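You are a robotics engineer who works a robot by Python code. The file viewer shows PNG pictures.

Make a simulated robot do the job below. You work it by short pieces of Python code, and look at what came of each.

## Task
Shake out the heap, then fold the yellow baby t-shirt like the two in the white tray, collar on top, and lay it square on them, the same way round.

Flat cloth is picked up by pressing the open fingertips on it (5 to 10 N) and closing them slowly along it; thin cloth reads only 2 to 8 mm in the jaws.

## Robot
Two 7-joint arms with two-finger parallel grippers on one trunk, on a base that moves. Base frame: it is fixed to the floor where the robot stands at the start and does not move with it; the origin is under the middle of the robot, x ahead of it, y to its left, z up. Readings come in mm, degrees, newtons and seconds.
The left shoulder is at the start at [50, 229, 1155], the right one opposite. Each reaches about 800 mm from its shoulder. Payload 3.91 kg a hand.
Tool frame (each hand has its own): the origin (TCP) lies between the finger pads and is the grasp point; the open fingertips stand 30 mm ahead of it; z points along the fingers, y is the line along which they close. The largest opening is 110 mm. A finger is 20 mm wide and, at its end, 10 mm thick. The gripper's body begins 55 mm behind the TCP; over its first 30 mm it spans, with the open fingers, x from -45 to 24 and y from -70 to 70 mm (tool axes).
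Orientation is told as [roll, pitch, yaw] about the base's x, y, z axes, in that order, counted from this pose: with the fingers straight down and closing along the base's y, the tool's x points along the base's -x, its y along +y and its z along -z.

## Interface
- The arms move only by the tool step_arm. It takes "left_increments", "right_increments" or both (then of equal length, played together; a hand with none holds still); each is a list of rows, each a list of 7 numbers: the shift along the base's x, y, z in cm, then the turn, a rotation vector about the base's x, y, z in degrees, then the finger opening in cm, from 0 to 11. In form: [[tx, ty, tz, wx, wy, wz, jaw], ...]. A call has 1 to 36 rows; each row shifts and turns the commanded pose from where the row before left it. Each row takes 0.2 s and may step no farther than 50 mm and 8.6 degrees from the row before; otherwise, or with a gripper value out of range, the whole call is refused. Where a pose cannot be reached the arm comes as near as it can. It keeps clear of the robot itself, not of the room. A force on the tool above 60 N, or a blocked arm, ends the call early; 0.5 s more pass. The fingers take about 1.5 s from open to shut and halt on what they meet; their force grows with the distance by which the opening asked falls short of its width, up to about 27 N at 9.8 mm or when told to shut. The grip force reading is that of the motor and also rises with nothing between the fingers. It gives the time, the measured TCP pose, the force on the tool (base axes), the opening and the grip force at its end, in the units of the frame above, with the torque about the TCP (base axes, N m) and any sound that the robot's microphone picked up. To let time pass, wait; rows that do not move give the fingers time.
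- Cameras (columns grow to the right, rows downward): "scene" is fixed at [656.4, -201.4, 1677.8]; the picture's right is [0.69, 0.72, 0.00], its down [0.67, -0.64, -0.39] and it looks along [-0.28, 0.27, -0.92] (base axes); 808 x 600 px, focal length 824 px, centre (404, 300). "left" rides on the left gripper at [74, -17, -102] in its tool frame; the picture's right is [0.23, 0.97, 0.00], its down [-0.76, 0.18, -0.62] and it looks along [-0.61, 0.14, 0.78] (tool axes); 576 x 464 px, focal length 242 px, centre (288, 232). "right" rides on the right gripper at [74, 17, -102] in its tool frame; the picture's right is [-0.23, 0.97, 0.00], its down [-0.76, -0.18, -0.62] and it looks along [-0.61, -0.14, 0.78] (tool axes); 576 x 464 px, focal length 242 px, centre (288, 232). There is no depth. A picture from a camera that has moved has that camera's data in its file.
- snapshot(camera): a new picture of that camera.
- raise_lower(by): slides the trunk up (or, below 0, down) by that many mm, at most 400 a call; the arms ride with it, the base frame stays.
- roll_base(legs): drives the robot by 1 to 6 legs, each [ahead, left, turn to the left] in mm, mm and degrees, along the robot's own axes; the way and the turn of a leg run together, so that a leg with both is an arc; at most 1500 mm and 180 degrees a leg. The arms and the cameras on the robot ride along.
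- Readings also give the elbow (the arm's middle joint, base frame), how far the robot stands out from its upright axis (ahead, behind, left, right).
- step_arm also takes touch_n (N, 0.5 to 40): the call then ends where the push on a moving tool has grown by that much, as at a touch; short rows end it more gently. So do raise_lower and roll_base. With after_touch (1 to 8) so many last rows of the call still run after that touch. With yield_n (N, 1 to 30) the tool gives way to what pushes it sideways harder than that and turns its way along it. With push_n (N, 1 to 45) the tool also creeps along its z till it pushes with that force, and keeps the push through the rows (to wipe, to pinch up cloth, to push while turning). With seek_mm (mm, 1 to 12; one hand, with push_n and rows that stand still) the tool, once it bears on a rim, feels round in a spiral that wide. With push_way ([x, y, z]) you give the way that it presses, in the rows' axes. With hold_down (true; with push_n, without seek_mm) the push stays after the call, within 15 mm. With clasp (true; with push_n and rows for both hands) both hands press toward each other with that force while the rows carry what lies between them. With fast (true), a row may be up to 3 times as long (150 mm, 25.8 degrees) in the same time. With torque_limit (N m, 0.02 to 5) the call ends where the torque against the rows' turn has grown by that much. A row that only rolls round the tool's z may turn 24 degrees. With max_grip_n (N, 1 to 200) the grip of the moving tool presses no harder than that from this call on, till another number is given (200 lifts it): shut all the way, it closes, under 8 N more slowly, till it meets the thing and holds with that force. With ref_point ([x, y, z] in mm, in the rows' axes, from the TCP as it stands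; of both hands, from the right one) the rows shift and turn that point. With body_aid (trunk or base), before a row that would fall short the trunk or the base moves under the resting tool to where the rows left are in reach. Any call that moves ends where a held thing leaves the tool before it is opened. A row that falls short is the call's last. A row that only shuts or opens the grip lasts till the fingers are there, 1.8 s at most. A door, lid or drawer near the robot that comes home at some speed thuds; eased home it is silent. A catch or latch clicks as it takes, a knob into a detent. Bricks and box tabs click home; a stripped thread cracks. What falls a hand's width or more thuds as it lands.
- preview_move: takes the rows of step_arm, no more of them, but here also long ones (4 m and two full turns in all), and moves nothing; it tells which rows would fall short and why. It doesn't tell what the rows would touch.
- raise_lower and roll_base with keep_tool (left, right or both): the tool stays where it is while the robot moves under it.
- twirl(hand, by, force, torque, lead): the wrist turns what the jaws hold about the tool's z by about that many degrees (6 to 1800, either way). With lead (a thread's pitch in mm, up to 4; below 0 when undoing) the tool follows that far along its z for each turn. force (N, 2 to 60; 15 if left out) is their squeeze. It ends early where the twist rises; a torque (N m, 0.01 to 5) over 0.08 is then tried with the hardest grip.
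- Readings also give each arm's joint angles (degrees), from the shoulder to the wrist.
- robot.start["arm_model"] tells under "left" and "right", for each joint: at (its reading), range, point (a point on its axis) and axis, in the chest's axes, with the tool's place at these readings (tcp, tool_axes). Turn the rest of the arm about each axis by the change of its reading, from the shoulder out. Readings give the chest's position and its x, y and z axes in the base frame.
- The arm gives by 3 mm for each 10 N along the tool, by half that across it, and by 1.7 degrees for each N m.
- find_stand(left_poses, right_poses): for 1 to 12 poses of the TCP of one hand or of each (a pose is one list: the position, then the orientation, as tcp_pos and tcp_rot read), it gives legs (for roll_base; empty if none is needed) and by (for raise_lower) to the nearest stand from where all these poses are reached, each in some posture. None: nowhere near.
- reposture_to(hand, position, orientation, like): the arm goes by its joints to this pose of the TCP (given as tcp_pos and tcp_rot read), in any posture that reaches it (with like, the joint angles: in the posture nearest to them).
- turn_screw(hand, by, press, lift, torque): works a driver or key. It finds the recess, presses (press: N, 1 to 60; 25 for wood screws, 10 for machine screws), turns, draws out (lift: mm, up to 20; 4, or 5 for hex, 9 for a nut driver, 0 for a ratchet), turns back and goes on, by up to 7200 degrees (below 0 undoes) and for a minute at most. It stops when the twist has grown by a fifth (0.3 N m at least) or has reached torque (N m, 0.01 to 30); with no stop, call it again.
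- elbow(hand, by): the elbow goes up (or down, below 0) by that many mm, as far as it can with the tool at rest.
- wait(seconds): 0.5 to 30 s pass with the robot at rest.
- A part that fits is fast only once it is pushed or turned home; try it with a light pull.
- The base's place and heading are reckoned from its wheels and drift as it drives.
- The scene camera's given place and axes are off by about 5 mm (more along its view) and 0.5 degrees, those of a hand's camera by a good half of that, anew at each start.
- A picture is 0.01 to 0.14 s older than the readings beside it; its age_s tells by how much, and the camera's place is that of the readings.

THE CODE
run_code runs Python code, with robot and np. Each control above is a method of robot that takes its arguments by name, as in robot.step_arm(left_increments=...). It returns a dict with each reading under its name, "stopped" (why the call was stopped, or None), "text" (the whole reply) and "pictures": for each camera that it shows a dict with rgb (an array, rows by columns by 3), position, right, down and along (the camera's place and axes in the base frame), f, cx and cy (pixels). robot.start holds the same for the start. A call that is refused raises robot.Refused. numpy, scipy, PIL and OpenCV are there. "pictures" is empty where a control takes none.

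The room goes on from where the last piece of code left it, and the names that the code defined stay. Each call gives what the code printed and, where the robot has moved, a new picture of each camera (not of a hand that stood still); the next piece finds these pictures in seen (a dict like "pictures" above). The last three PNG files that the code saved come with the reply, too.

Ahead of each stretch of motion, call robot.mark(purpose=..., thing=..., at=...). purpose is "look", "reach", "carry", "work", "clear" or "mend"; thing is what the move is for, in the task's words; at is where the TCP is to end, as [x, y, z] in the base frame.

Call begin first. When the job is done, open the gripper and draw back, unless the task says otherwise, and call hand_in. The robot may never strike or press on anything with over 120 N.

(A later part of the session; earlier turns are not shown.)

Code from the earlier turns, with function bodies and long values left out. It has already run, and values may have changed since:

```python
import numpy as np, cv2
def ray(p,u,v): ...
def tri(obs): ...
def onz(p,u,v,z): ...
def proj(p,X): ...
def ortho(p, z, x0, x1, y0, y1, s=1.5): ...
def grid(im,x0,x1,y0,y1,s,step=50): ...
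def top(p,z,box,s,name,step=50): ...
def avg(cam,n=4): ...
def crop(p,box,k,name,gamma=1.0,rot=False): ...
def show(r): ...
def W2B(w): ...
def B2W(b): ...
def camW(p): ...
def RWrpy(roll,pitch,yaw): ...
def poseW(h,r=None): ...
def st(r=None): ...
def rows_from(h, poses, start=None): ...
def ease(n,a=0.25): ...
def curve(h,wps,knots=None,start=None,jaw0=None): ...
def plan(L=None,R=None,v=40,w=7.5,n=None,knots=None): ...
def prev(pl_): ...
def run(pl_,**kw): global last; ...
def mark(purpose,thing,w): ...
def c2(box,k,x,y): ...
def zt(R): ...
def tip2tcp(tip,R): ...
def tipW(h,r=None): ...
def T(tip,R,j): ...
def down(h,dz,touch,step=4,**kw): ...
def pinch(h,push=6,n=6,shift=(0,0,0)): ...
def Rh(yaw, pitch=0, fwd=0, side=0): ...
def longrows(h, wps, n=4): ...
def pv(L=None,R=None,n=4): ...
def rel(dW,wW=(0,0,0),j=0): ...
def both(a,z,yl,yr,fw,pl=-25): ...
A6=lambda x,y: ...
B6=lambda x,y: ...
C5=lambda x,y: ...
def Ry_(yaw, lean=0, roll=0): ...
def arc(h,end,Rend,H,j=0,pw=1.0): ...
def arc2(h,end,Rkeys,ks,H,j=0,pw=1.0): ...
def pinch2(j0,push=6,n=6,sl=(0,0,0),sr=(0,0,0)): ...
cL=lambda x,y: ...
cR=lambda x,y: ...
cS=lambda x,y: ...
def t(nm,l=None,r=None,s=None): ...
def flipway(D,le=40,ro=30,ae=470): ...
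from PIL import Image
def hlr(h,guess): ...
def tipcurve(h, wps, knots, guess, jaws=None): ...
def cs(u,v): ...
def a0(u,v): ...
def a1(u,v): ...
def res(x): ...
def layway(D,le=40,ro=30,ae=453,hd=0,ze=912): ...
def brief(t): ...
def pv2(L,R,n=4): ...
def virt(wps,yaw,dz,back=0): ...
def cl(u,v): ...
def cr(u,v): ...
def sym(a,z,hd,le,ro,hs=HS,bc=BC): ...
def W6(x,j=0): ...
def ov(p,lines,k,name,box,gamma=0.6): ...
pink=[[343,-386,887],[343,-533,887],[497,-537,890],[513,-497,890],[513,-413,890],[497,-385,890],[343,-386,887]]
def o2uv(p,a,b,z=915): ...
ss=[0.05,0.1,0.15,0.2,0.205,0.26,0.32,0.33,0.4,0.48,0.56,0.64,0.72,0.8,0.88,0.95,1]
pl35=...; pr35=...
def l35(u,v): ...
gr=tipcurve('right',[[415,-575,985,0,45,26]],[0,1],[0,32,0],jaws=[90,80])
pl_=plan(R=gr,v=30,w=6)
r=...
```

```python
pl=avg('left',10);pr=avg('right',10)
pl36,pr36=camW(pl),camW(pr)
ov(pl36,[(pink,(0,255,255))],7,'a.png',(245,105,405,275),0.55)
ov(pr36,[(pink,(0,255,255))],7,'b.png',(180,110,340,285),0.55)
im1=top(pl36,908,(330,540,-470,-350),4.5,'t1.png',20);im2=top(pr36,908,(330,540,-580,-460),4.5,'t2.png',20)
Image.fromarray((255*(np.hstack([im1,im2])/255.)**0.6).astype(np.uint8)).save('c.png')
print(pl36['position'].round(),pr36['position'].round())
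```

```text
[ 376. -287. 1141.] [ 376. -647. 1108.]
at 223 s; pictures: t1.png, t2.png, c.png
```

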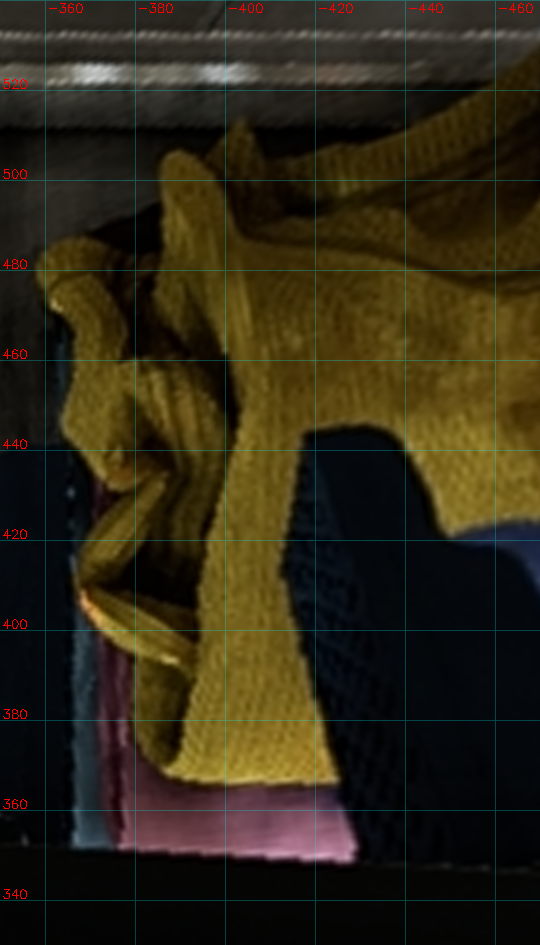

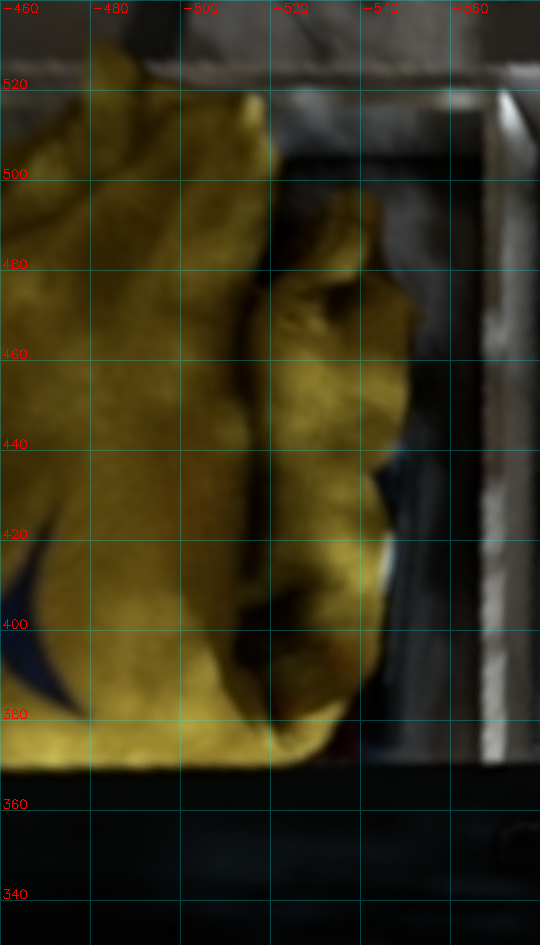

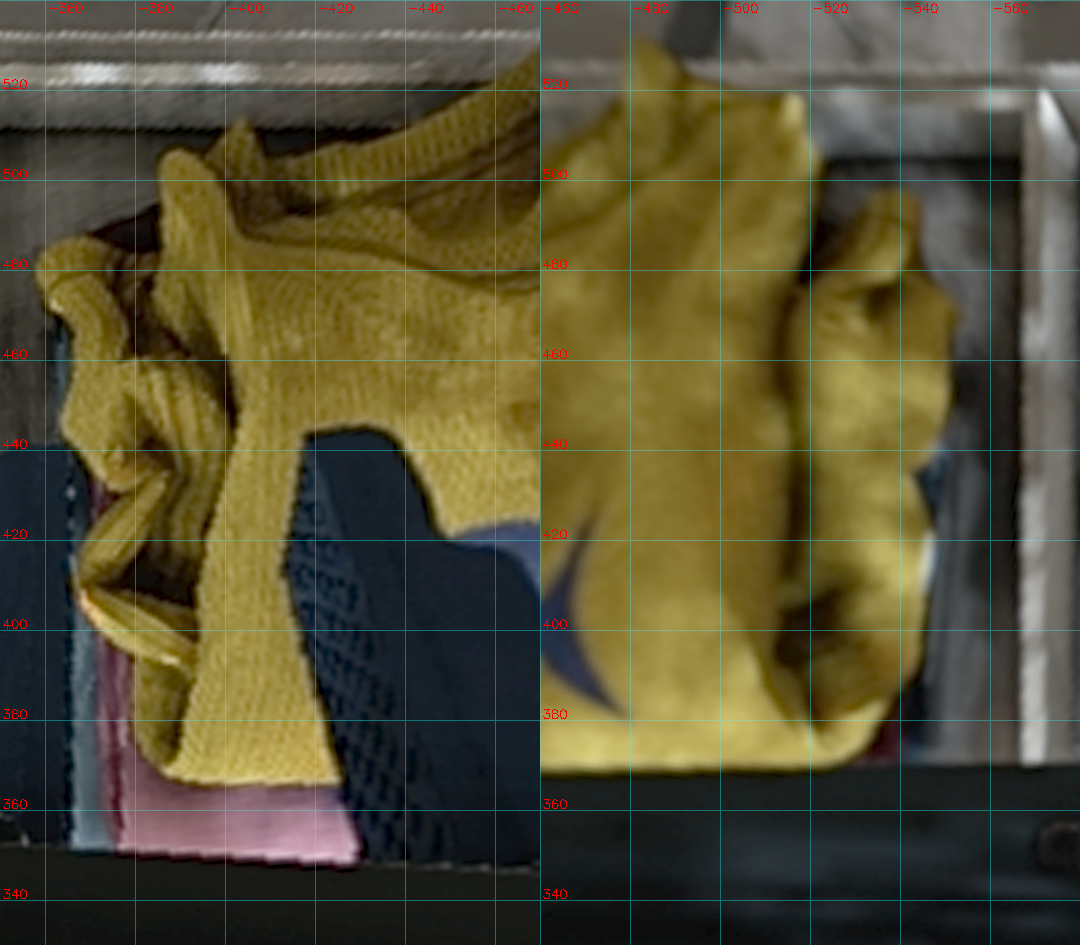

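```python
def both(way,kn,g0l,g0r,jl=None,jr=None):
    return tipcurve('left',[w[0] for w in way],kn,g0l,jaws=jl),tipcurve('right',[w[1] for w in way],kn,g0r,jaws=jr)
for ae,le in ((462,52),(466,54),(470,56),(474,58)):
    way=[sym(ae-8,935,0,le,-15,hs=120),sym(ae,899,0,le,-15,hs=118),sym(ae,905,0,le,-15,hs=80)]
    print(ae,le,pv2([W6(w[0]) for w in way],[W6(w[1]) for w in way]))
```

```text
462 52 left:12  8.0mm
466 54 left:12  11.0mm | right:7  3.0mm
470 56 left:11, 12  3.0mm | right:7  3.0mm
474 58 left:11, 12  6.0mm | right:7, 8  4.0mm
at 223 s; pictures: scene
```

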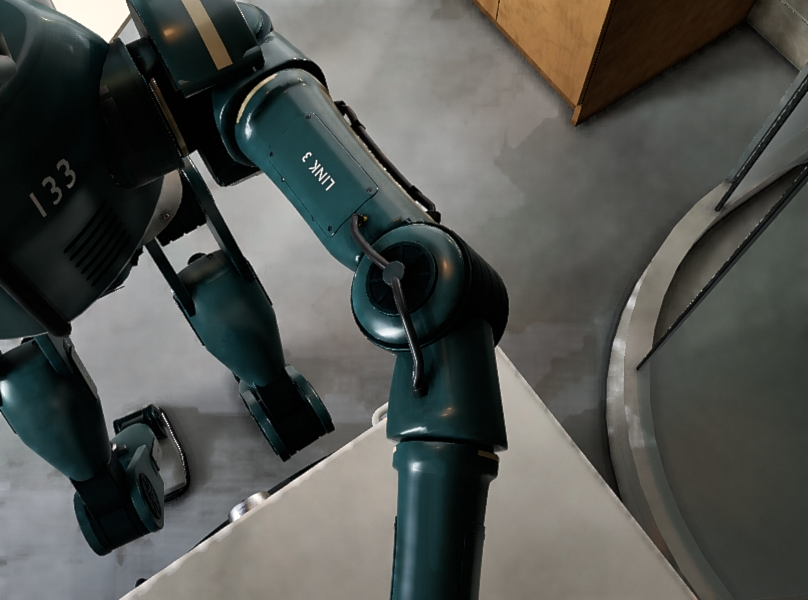

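```python
LW=[[452,-338,945,353,53,-15],[462,-341,900,353,55,-15]];RW_=[[452,-578,945,0,53,15],[462,-576,900,0,55,15]]
print(pv2([W6(w) for w in LW+[[458,-368,904,353,55,-15],[447,-381,905,353,55,-15]]],[W6(w) for w in RW_+[[458,-552,904,0,55,15],[447,-540,905,0,55,15]]]))
kn=[0,0.62,1]
gl=tipcurve('left',LW,kn,[358,40,-18],jaws=[26,0,0]);gr=tipcurve('right',RW_,kn,[0,45,26],jaws=[80,0,0])
pl_=plan(L=gl,R=gr,v=16,w=5)
r=prev(pl_)
if 'every row' in r['text']:
    mark('mend','yellow baby t-shirt',[438,-458,917])
    r=run(pl_)
    print(tipW('left'),tipW('right'))
    pl=avg('left',6);pr=avg('right',6)
    ov(camW(pl),[(pink,(0,255,255))],4,'a.png',(230,80,480,290),0.55)
    ov(camW(pr),[(pink,(0,255,255))],4,'b.png',(110,80,360,290),0.55)
```

```text
OK
10 rows: every row is in reach
t 226.0 stopped None
left W [ 439.2 -332.9  916.2] [  24.9   52.1 -166.7] F [0.2, 0.3, 0.3] w 0.0 g 20.2 J [91.7, 2.3, -122.2, 34.0, -96.3, 22.9, 59.5] elbW [  32. -143. 1095.]
right W [ 438.7 -580.7  916.3] [-24.9  52.3 159.9] F [0.3, 0.4, -0.3] w 0.3 g 20.9 J [81.9, 5.7, -81.6, 14.5, -86.5, 28.6, 2.6] elbW [ -14. -607. 1056.]
chest [-347. -332. 1096.] [-316.0, 187.0] {}
[ 462.98523091 -340.2477423   899.48448859] [ 463.30518317 -576.25195339  899.65954176]
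at 226 s; pictures: scene, right, left, a.png, b.png
```

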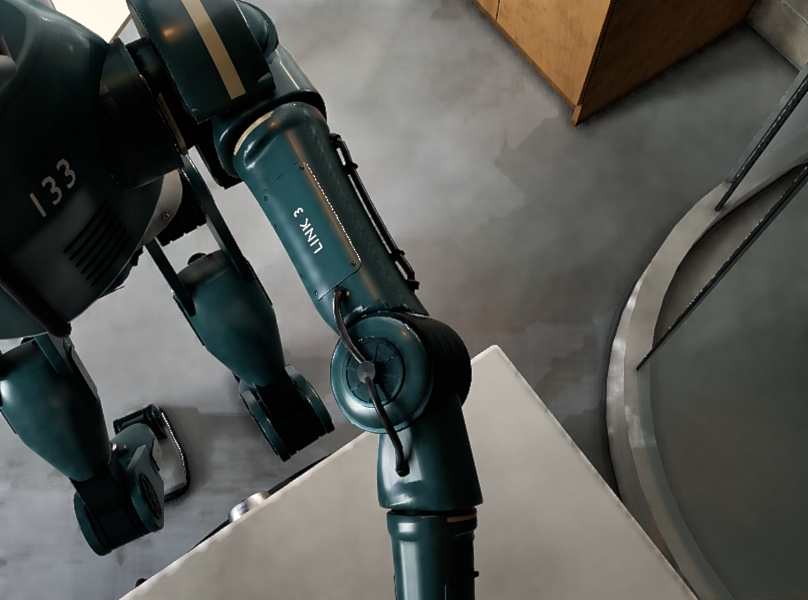

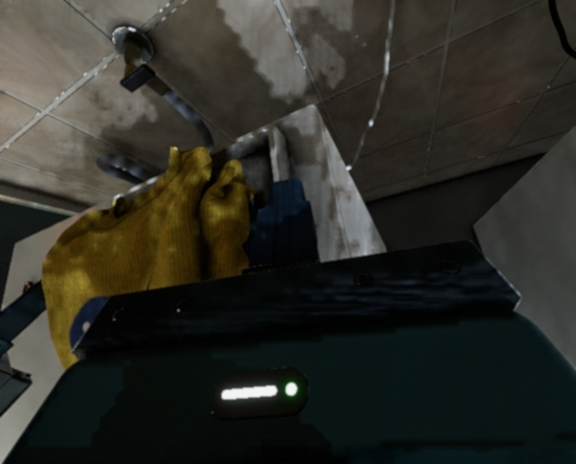

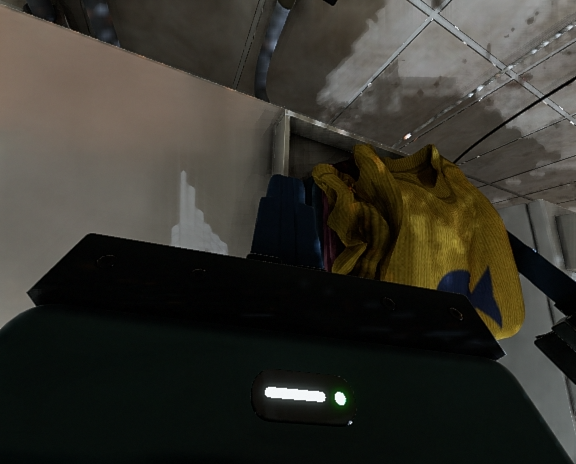

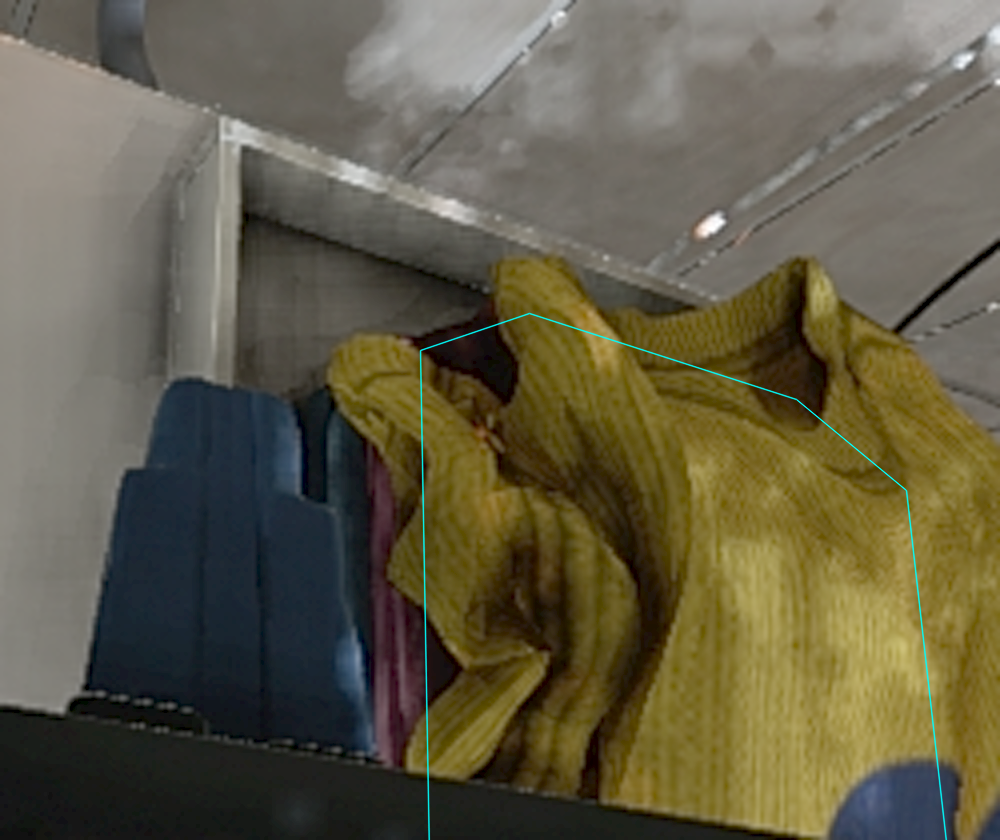

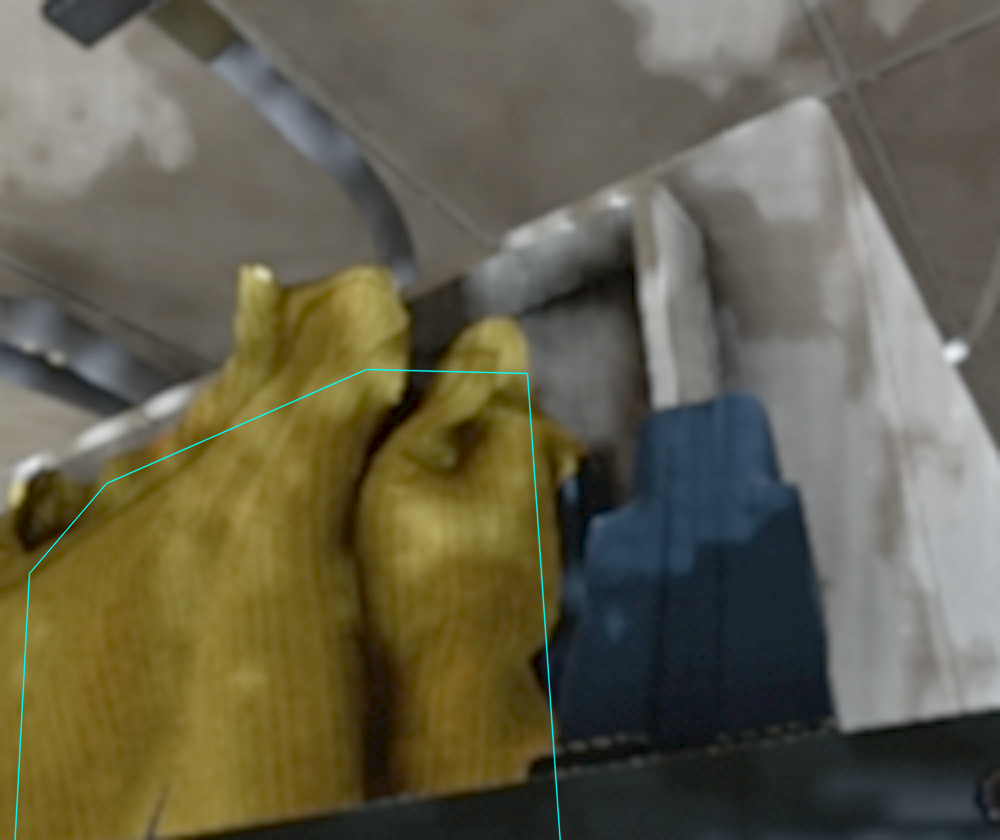

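```python
LW=[[460,-366,903,353,55,-15],[455,-380,905,353,55,-15],[440,-381,905,353,55,-15]];RW_=[[460,-552,903,0,55,15],[455,-540,905,0,55,15],[440,-539,905,0,55,15]]
kn=[0,0.42,0.7,1]
gl=tipcurve('left',LW,kn,[353,55,-15]);gr=tipcurve('right',RW_,kn,[0,55,15])
pl_=plan(L=gl,R=gr,v=7,w=5)
r=prev(pl_)
if 'every row' in r['text']:
    mark('mend','yellow baby t-shirt',[416,-460,922])
    r=run(pl_)
    print(tipW('left'),tipW('right'))
    pl=avg('left',6);pr=avg('right',6)
    ov(camW(pl),[(pink,(0,255,255))],4,'a.png',(200,60,480,290),0.55)
    ov(camW(pr),[(pink,(0,255,255))],4,'b.png',(110,60,390,290),0.55)
```

```text
12 rows: every row is in reach
t 228.7 stopped None
left W [ 415.4 -375.   922.7] [  25.4   52.5 -166.3] F [-0.1, -0.9, 0.2] w 0.0 g 20.9 J [94.3, 0.3, -123.8, 40.8, -108.7, 25.6, 76.5] elbW [  31. -156. 1111.]
right W [ 413.  -541.5  920.3] [-24.9  52.2 159.9] F [0.3, 0.7, 0.0] w 0.3 g 21.2 J [85.4, 15.8, -96.4, 42.5, -107.3, 27.1, 42.0] elbW [ -26. -658. 1070.]
chest [-347. -332. 1096.] [-316.0, 187.0] {}
[ 439.31866314 -382.44709042  906.20252949] [ 437.52009812 -536.98808539  903.62198977]
at 229 s; pictures: scene, right, left, a.png, b.png
```

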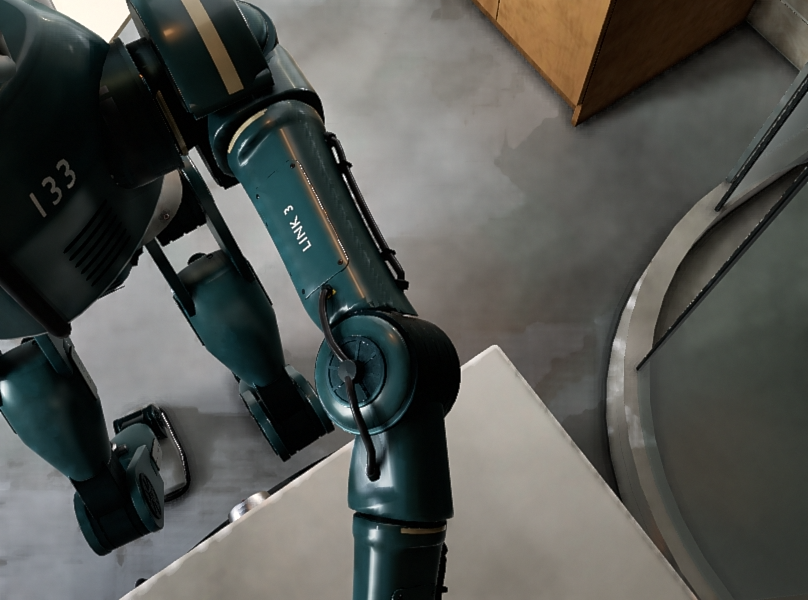

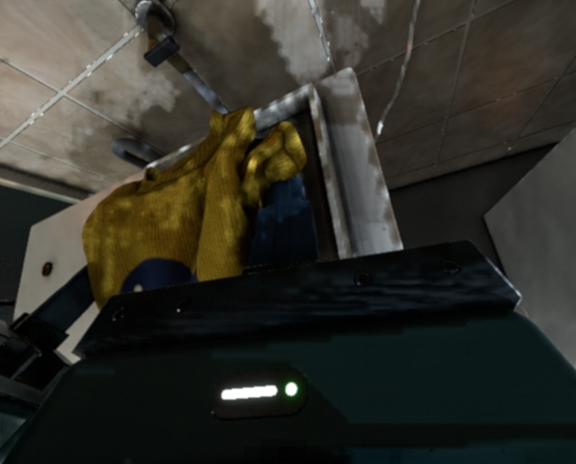

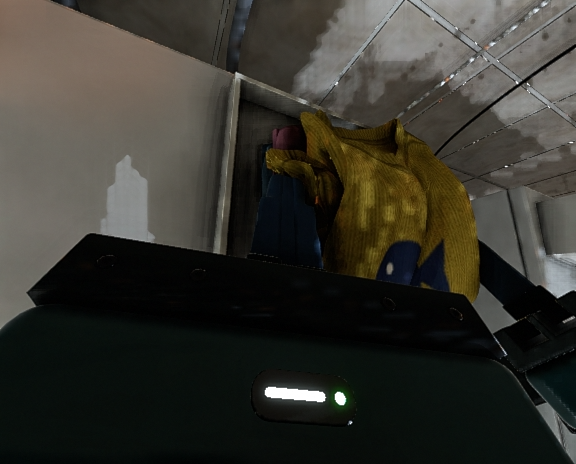

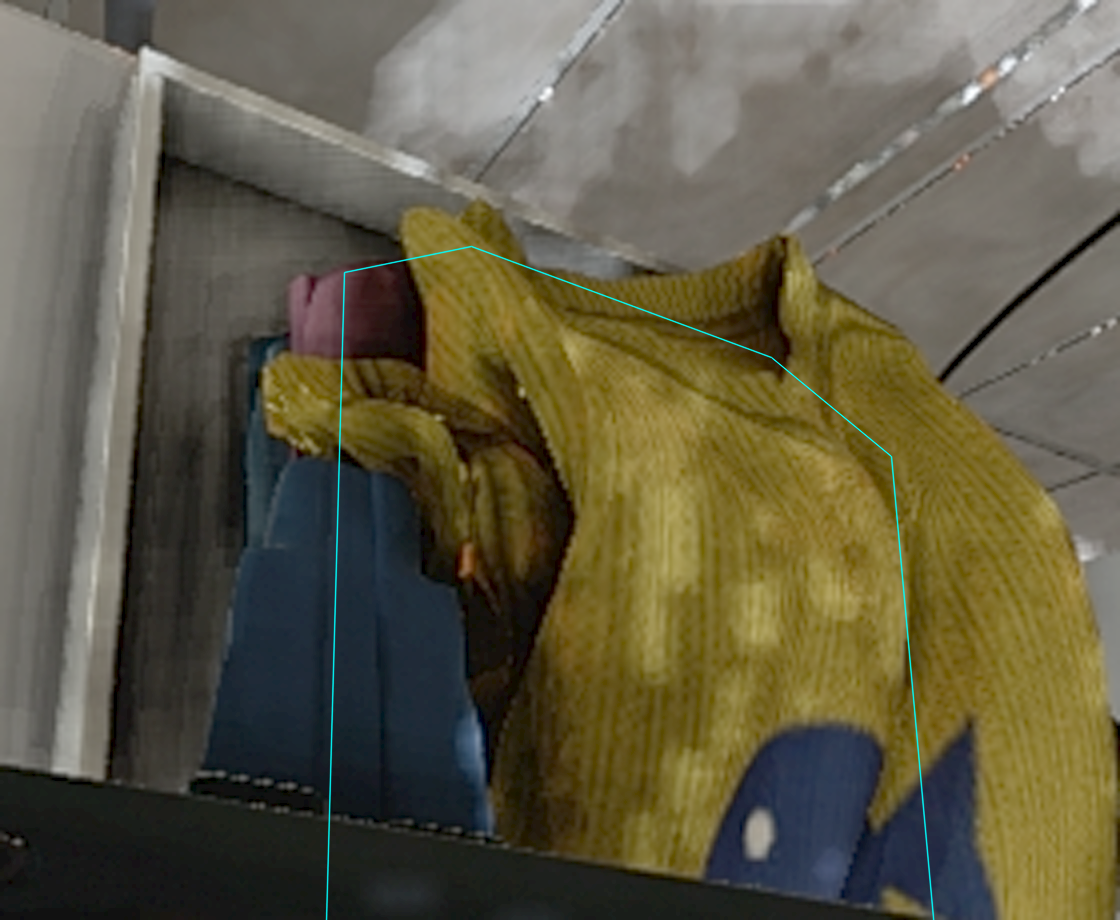

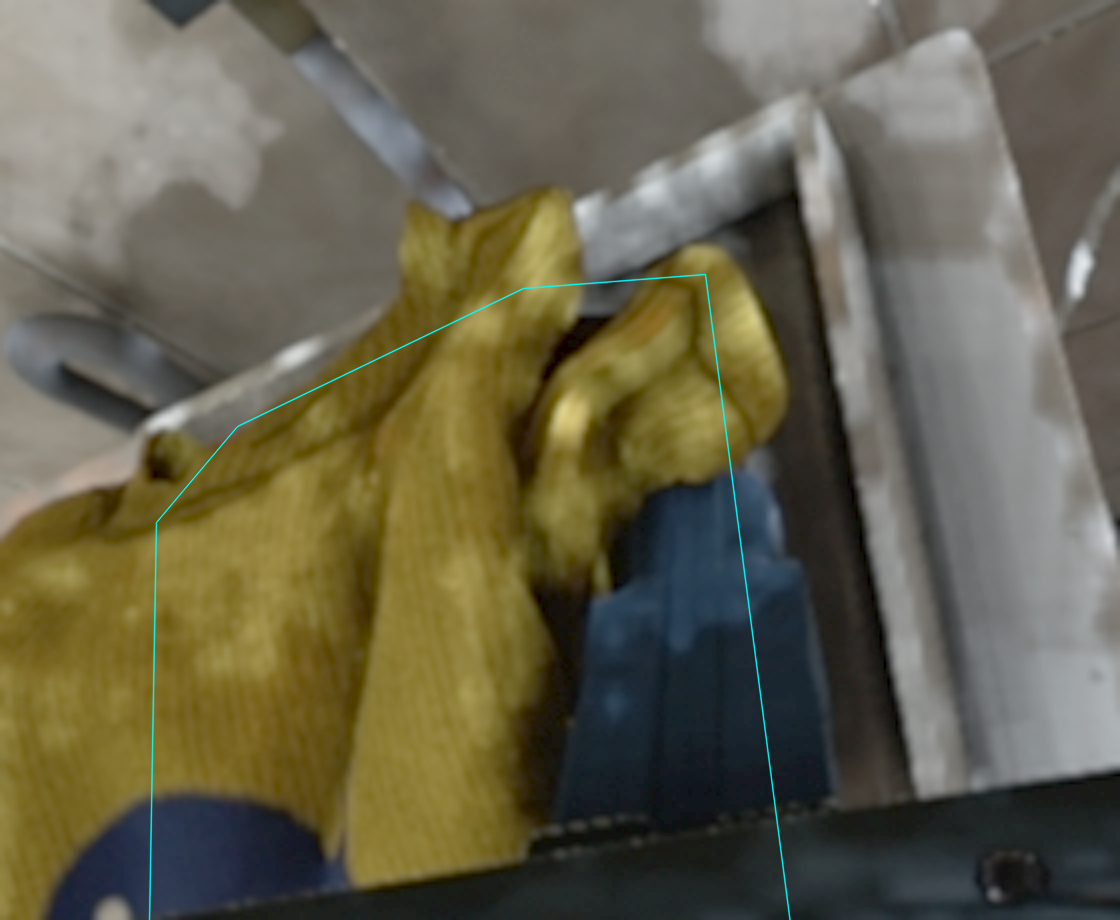

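```python
pl37,pr37=camW(pl),camW(pr)
def cl(u,v): return (pl37,200+u/4,60+v/4)
def cr(u,v): return (pr37,110+u/4,60+v/4)
print('R collar',tri([cl(790,237),cr(412,203)]))
print('L collar',tri([cl(480,200),cr(165,435)]))
print('eye',tri([cl(760,833),cr(112,915)]))
print('fish top',tri([cl(830,722),cr(200,793)]))
print('L hem corner',[onz(*cl(265,385),z).round() for z in (895,905)])
print('R hem corner',[onz(*cr(785,385),z).round() for z in (895,905,915)],[onz(*cr(705,247),z).round() for z in (895,905,915)])
print('pink L sh',[onz(*cl(292,280),z).round() for z in (875,885)])
```

```text
R collar (array([ 527.48331512, -484.2890792 ,  907.94539568]), [0.6, 0.6])
L collar (array([ 507.84307621, -405.60967225,  903.83345692]), [1.7, 1.7])
eye (array([ 393.34679266, -436.08836156,  929.63743892]), [0.4, 0.4])
fish top (array([ 410.86956292, -454.20726673,  928.71494648]), [0.8, 0.8])
L hem corner [array([ 466., -369.,  895.]), array([ 459., -366.,  905.])]
R hem corner [array([ 464., -550.,  895.]), array([ 457., -553.,  905.]), array([ 451., -556.,  915.])] [array([ 498., -540.,  895.]), array([ 488., -544.,  905.]), array([ 479., -547.,  915.])]
pink L sh [array([ 504., -381.,  875.]), array([ 496., -377.,  885.])]
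at 229 s; pictures: none, as the robot has not moved
```

```python
LW=[[436,-362,908,353,55,-15],[446,-343,908,353,55,-15],[464,-342,902,353,56,-15]];RW_=[[436,-558,908,0,55,15],[446,-577,908,0,55,15],[466,-578,902,0,56.5,15]]
kn=[0,0.32,0.66,1]
gl=tipcurve('left',LW,kn,[353,55,-15]);gr=tipcurve('right',RW_,kn,[0,55,15])
pl_=plan(L=gl,R=gr,v=11,w=5)
r=prev(pl_)
if 'every row' in r['text']:
    mark('mend','yellow baby t-shirt',[440,-460,918])
    r=run(pl_)
    print(tipW('left'),tipW('right'))
    pl=avg('left',6);pr=avg('right',6);pl38,pr38=camW(pl),camW(pr)
    ov(pl38,[(pink,(0,255,255))],4,'a.png',(240,90,550,350),0.55)
    ov(pr38,[(pink,(0,255,255))],4,'b.png',(30,90,340,350),0.55)
```

```text
9 rows: every row is in reach
t 231.0 stopped None
left W [ 439.2 -334.   916.8] [  25.8   53.1 -166. ] F [0.0, -0.5, -0.2] w 0.0 g 20.7 J [91.0, 2.3, -120.7, 33.8, -100.6, 22.4, 62.1] elbW [  30. -148. 1094.]
right W [ 441.7 -582.7  918.4] [-26.   53.5 158.4] F [0.8, 0.9, 0.2] w 0.3 g 21.2 J [81.8, 6.4, -83.0, 15.9, -87.0, 26.6, 4.9] elbW [ -15. -610. 1055.]
chest [-347. -332. 1096.] [-316.0, 187.0] {}
[ 463.27418439 -341.45660715  900.58291201] [ 466.68311241 -578.42987405  902.36130462]
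at 231 s; pictures: scene, right, left, a.png, b.png
```

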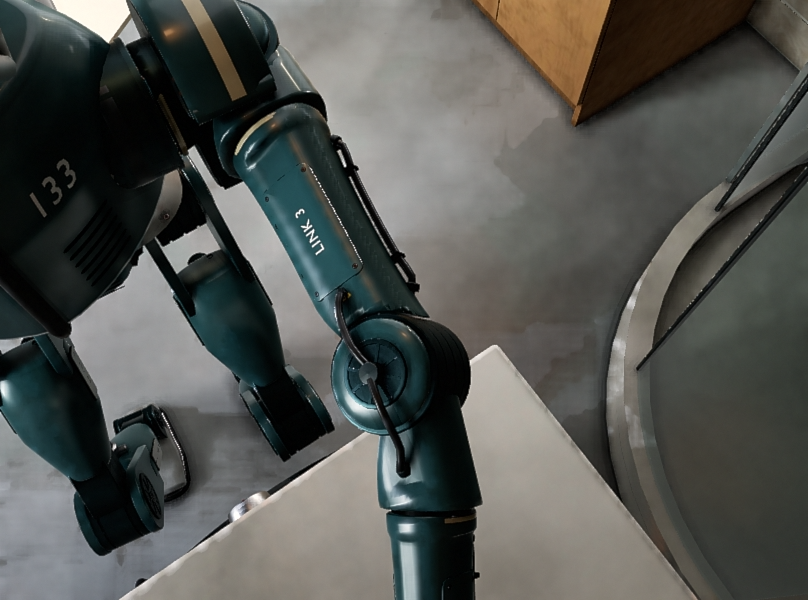

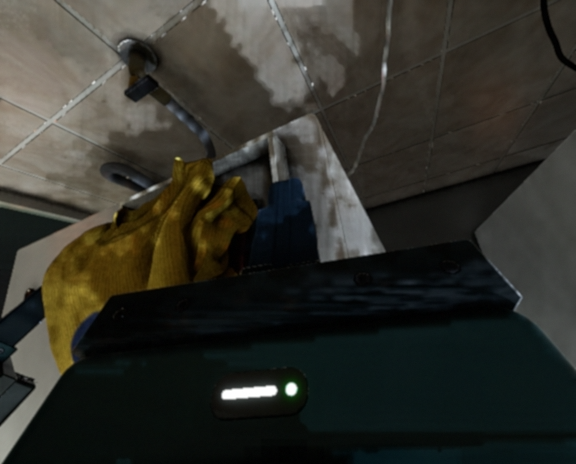

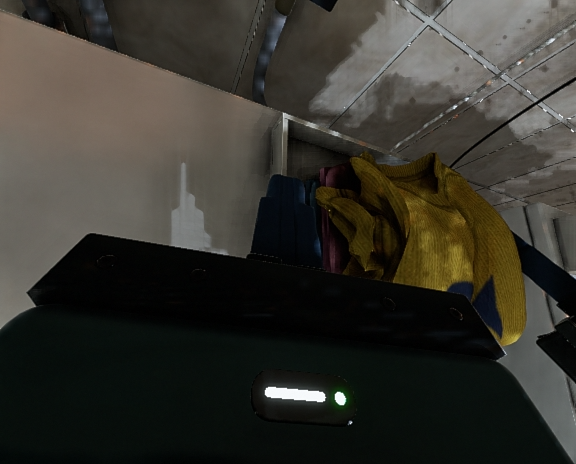

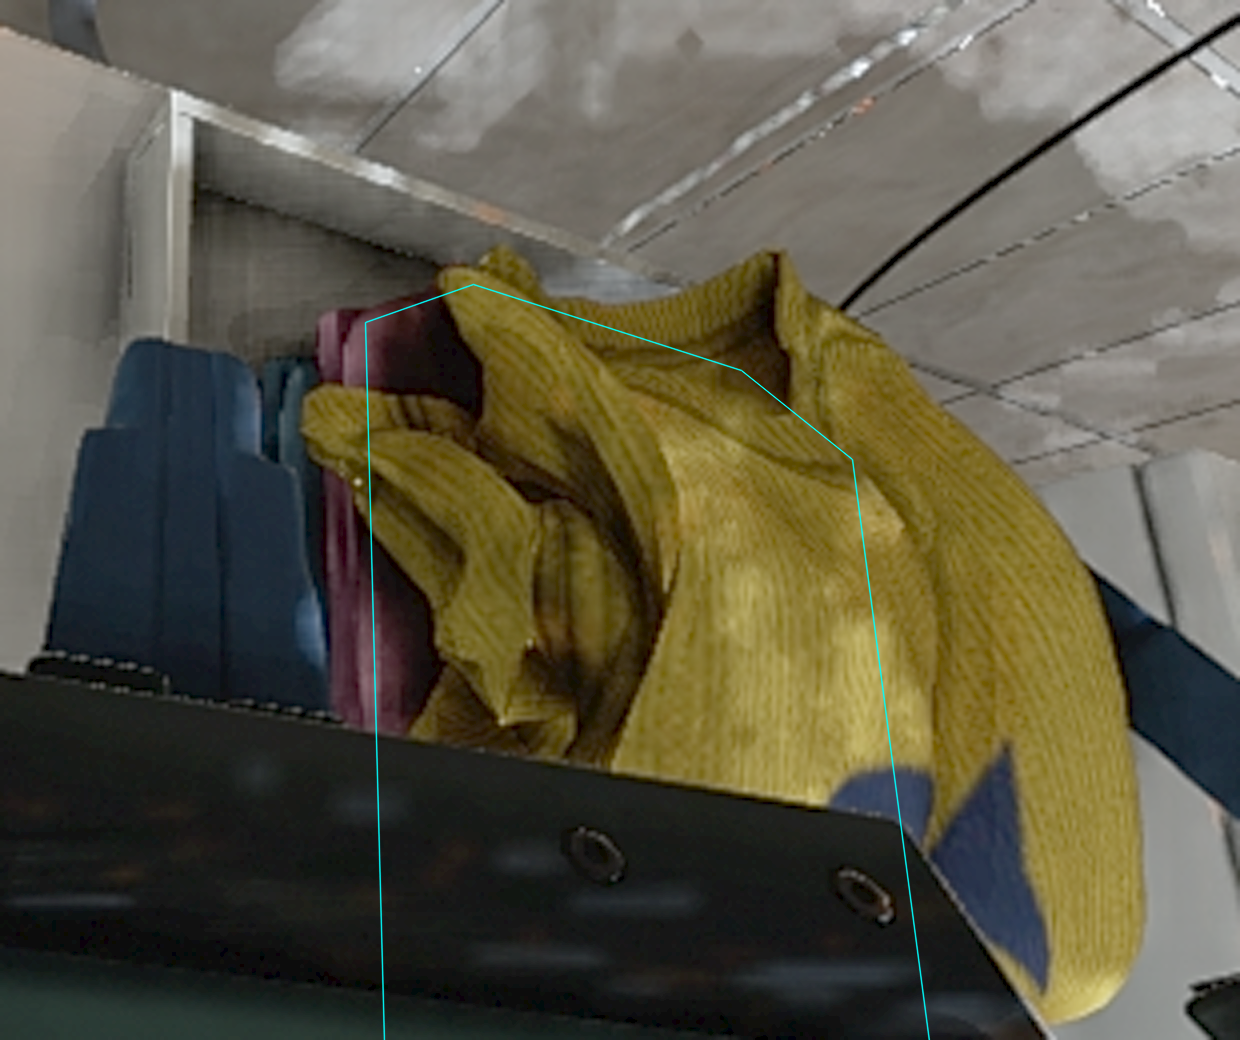

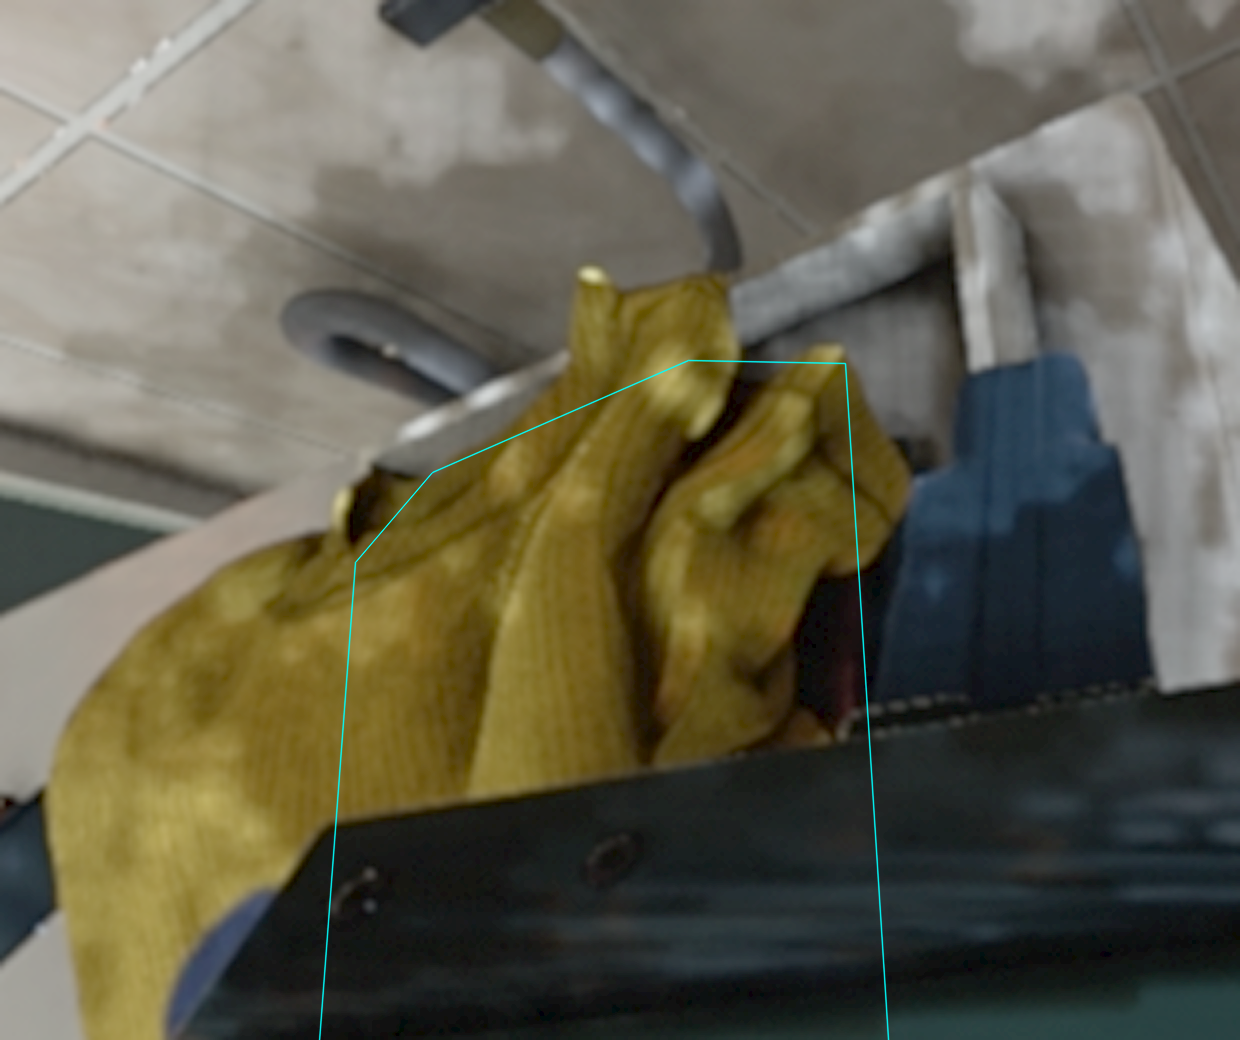

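```python
ok=None
for ae,le,hd in ((467,57,351),(465,57,351),(465,59,350),(462,58,350),(460,57,351)):
    LW=[[ae+1,-362,902,hd,le,-15],[ae,-381,904,hd,le,-15]];RW_=[[468,-557,903,0,57,15],[467,-538,905,0,57,15]]
    kn=[0,0.52,1]
    gl=tipcurve('left',LW,kn,[353,56,-15]);gr=tipcurve('right',RW_,kn,[0,56,15])
    pl_=plan(L=gl,R=gr,v=8,w=5)
    t=robot.preview_move(**pl_)['text'];print(ae,le,hd,brief(t))
    if 'every row' in t: ok=pl_;break
if ok:
    mark('mend','yellow baby t-shirt',[441,-460,920])
    r=run(ok)
    print(tipW('left'),tipW('right'))
    pl=avg('left',6);pr=avg('right',6);pl39,pr39=camW(pl),camW(pr)
    ov(pl39,[(pink,(0,255,255))],4,'a.png',(220,90,530,350),0.55)
    ov(pr39,[(pink,(0,255,255))],4,'b.png',(50,90,360,350),0.55)
```

```text
467 57 351 OK
t 232.8 stopped None
left W [ 442.8 -372.   920.5] [  25.7   53.9 -167.5] F [-0.1, -0.3, -0.4] w 0.0 g 20.8 J [85.9, -7.7, -113.1, 16.3, -91.1, 23.9, 43.0] elbW [  19. -198. 1068.]
right W [ 443.2 -544.4  921.2] [-26.6  54.2 157.9] F [-0.5, -0.4, -0.5] w 0.3 g 21.0 J [82.5, 4.1, -88.1, 18.5, -92.4, 24.8, 16.4] elbW [ -12. -598. 1055.]
chest [-347. -332. 1096.] [-316.0, 187.0] {}
[ 466.98627465 -379.97750016  904.57266104] [ 468.42636996 -540.10749928  905.5087285 ]
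at 233 s; pictures: scene, right, left, a.png, b.png
```

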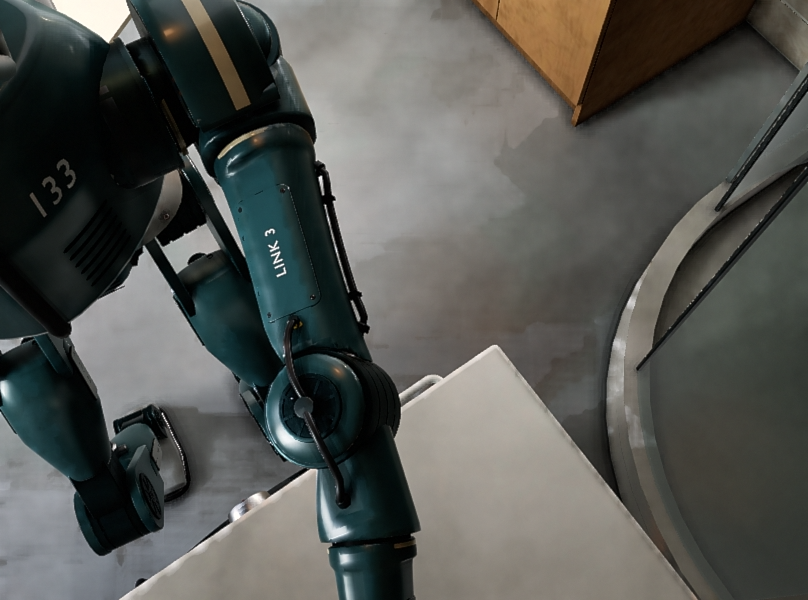

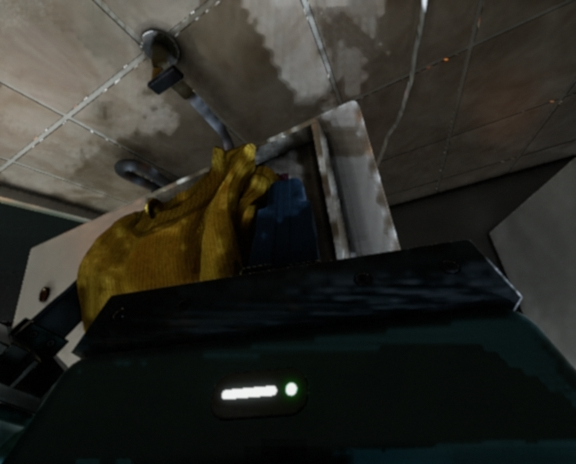

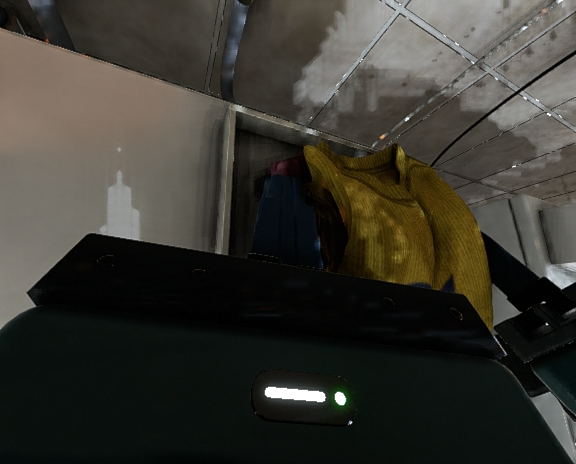

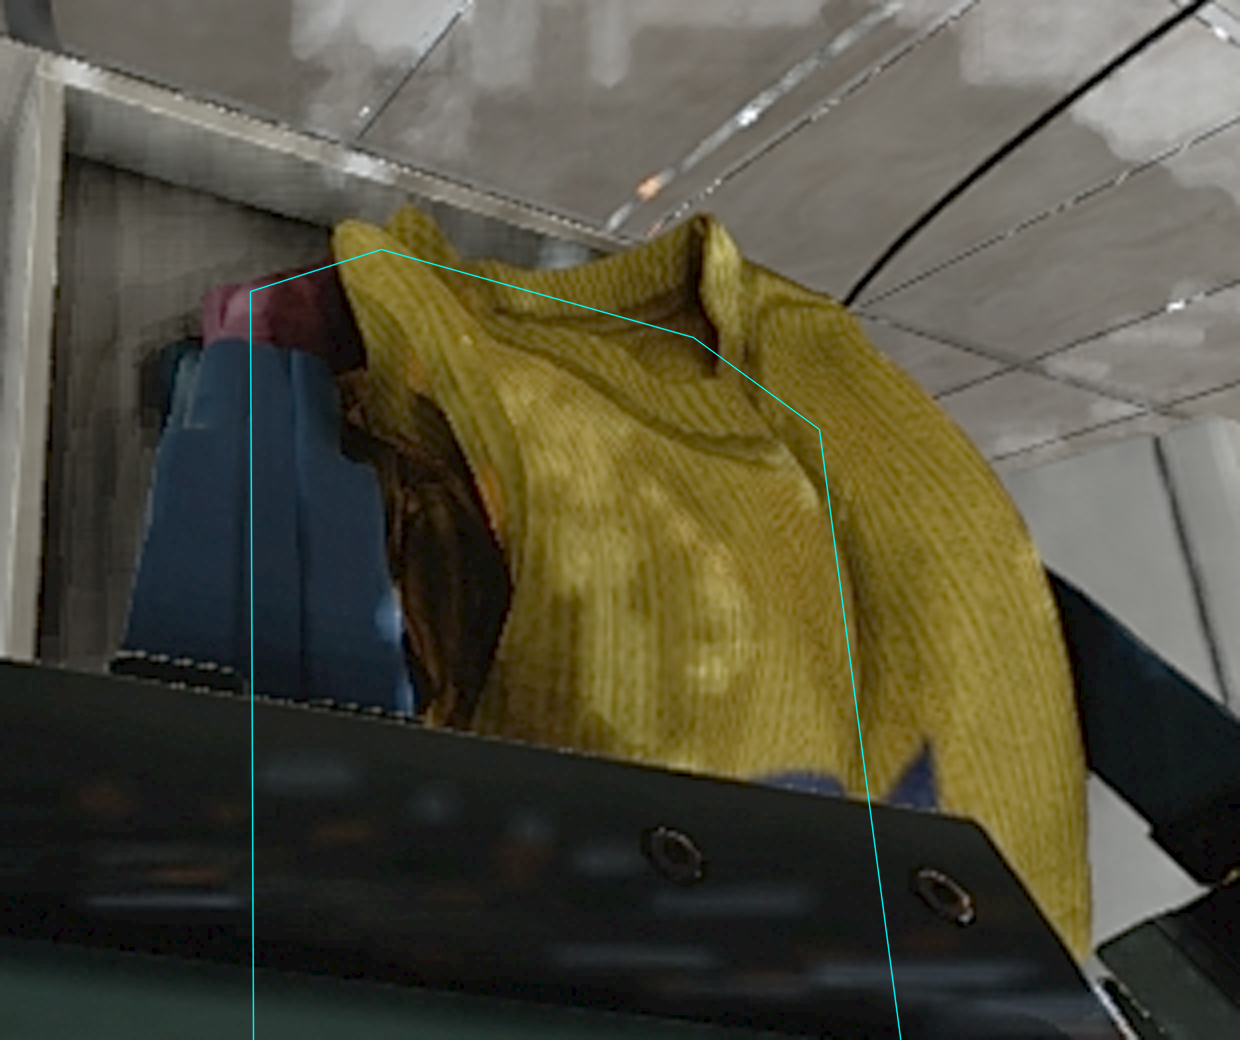

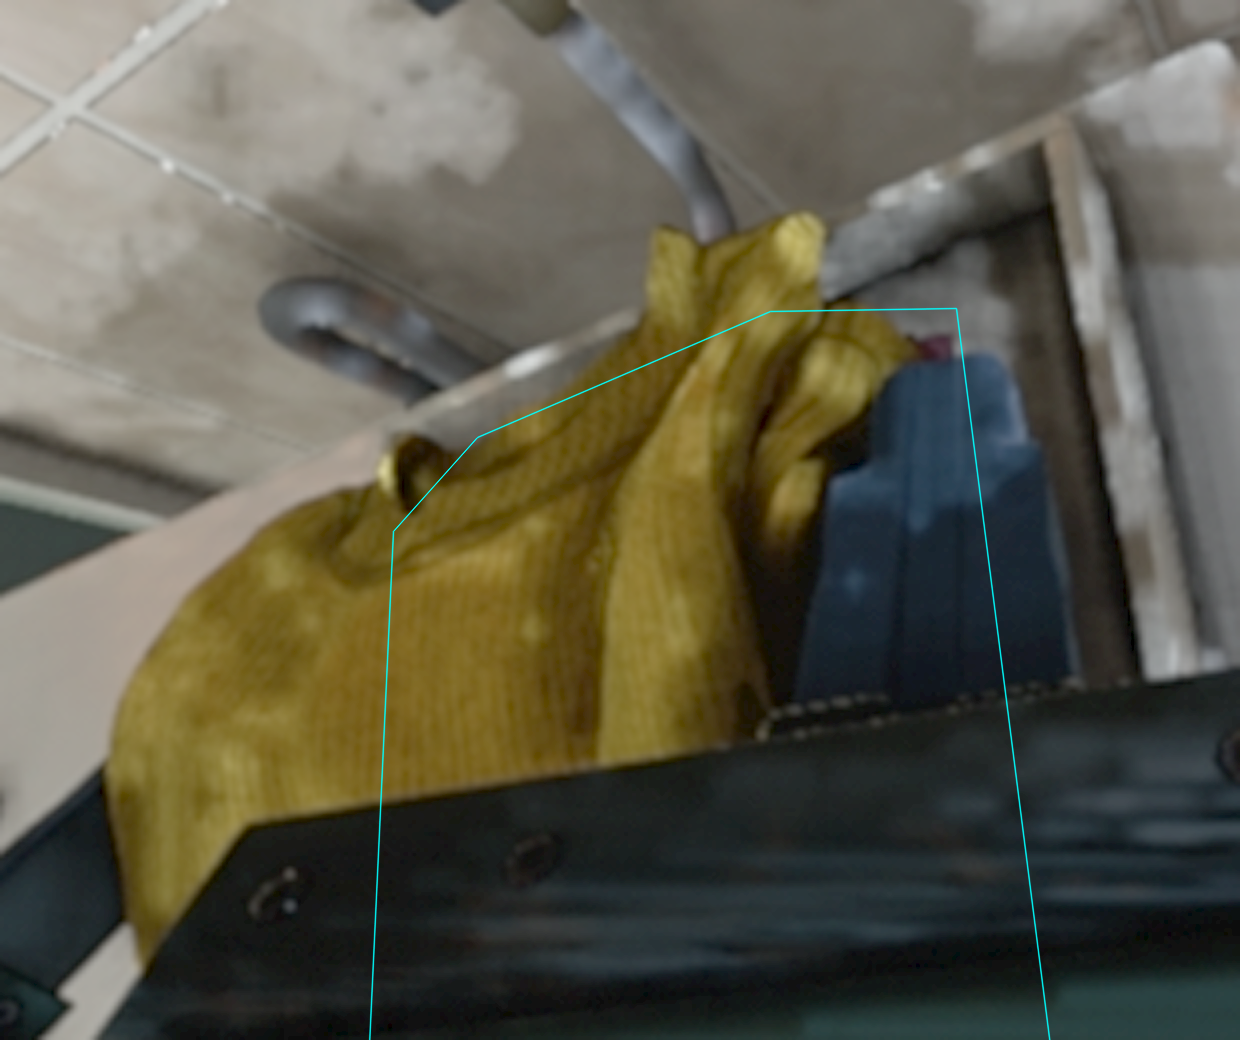

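```python
LW=[[460,-362,910,351,56,-15],[440,-350,950,353,50,-14],[392,-378,1015,356,40,-10]];RW_=[[461,-558,910,0,56,15],[440,-570,950,0,50,14],[392,-542,1015,0,40,10]]
kn=[0,0.17,0.48,1]
gl=tipcurve('left',LW,kn,[351,57,-15],jaws=[0,0,0,60]);gr=tipcurve('right',RW_,kn,[0,57,15],jaws=[0,0,0,60])
pl_=plan(L=gl,R=gr,v=22,w=5)
r=prev(pl_)
if 'every row' in r['text']:
    mark('clear','yellow baby t-shirt',[373,-460,1038])
    r=run(pl_)
    print(tipW('left'),tipW('right'))
    pl=avg('left',8);pr=avg('right',8);pl40,pr40=camW(pl),camW(pr)
    ov(pl40,[(pink,(0,255,255))],5,'a.png',(230,80,450,290),0.55)
    ov(pr40,[(pink,(0,255,255))],5,'b.png',(130,80,350,290),0.55)
    print(pl40['position'].round(),pr40['position'].round())
```

```text
10 rows: every row is in reach
t 235.3 stopped None
left W [ 372.6 -371.9 1038. ] [  13.    39.5 -176.3] F [0.5, 0.3, -0.4] w 60.1 g 0.0 J [106.9, 2.0, -112.0, 43.3, -85.2, 52.5, 50.1] elbW [  23. -140. 1182.]
right W [ 371.5 -544.3 1039.8] [-12.5  39.5 171.8] F [1.0, 0.5, 0.3] w 59.6 g 0.1 J [99.6, 17.9, -92.4, 46.9, -93.4, 56.6, 29.6] elbW [ -33. -670. 1146.]
chest [-347. -332. 1096.] [-316.0, 187.0] {}
[ 391.5543664  -377.43135915 1015.44456314] [ 390.88425153 -540.5130884  1017.19998001]
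[ 366. -334. 1159.] [ 361. -582. 1159.]
at 235 s; pictures: scene, right, left, a.png, b.png
```

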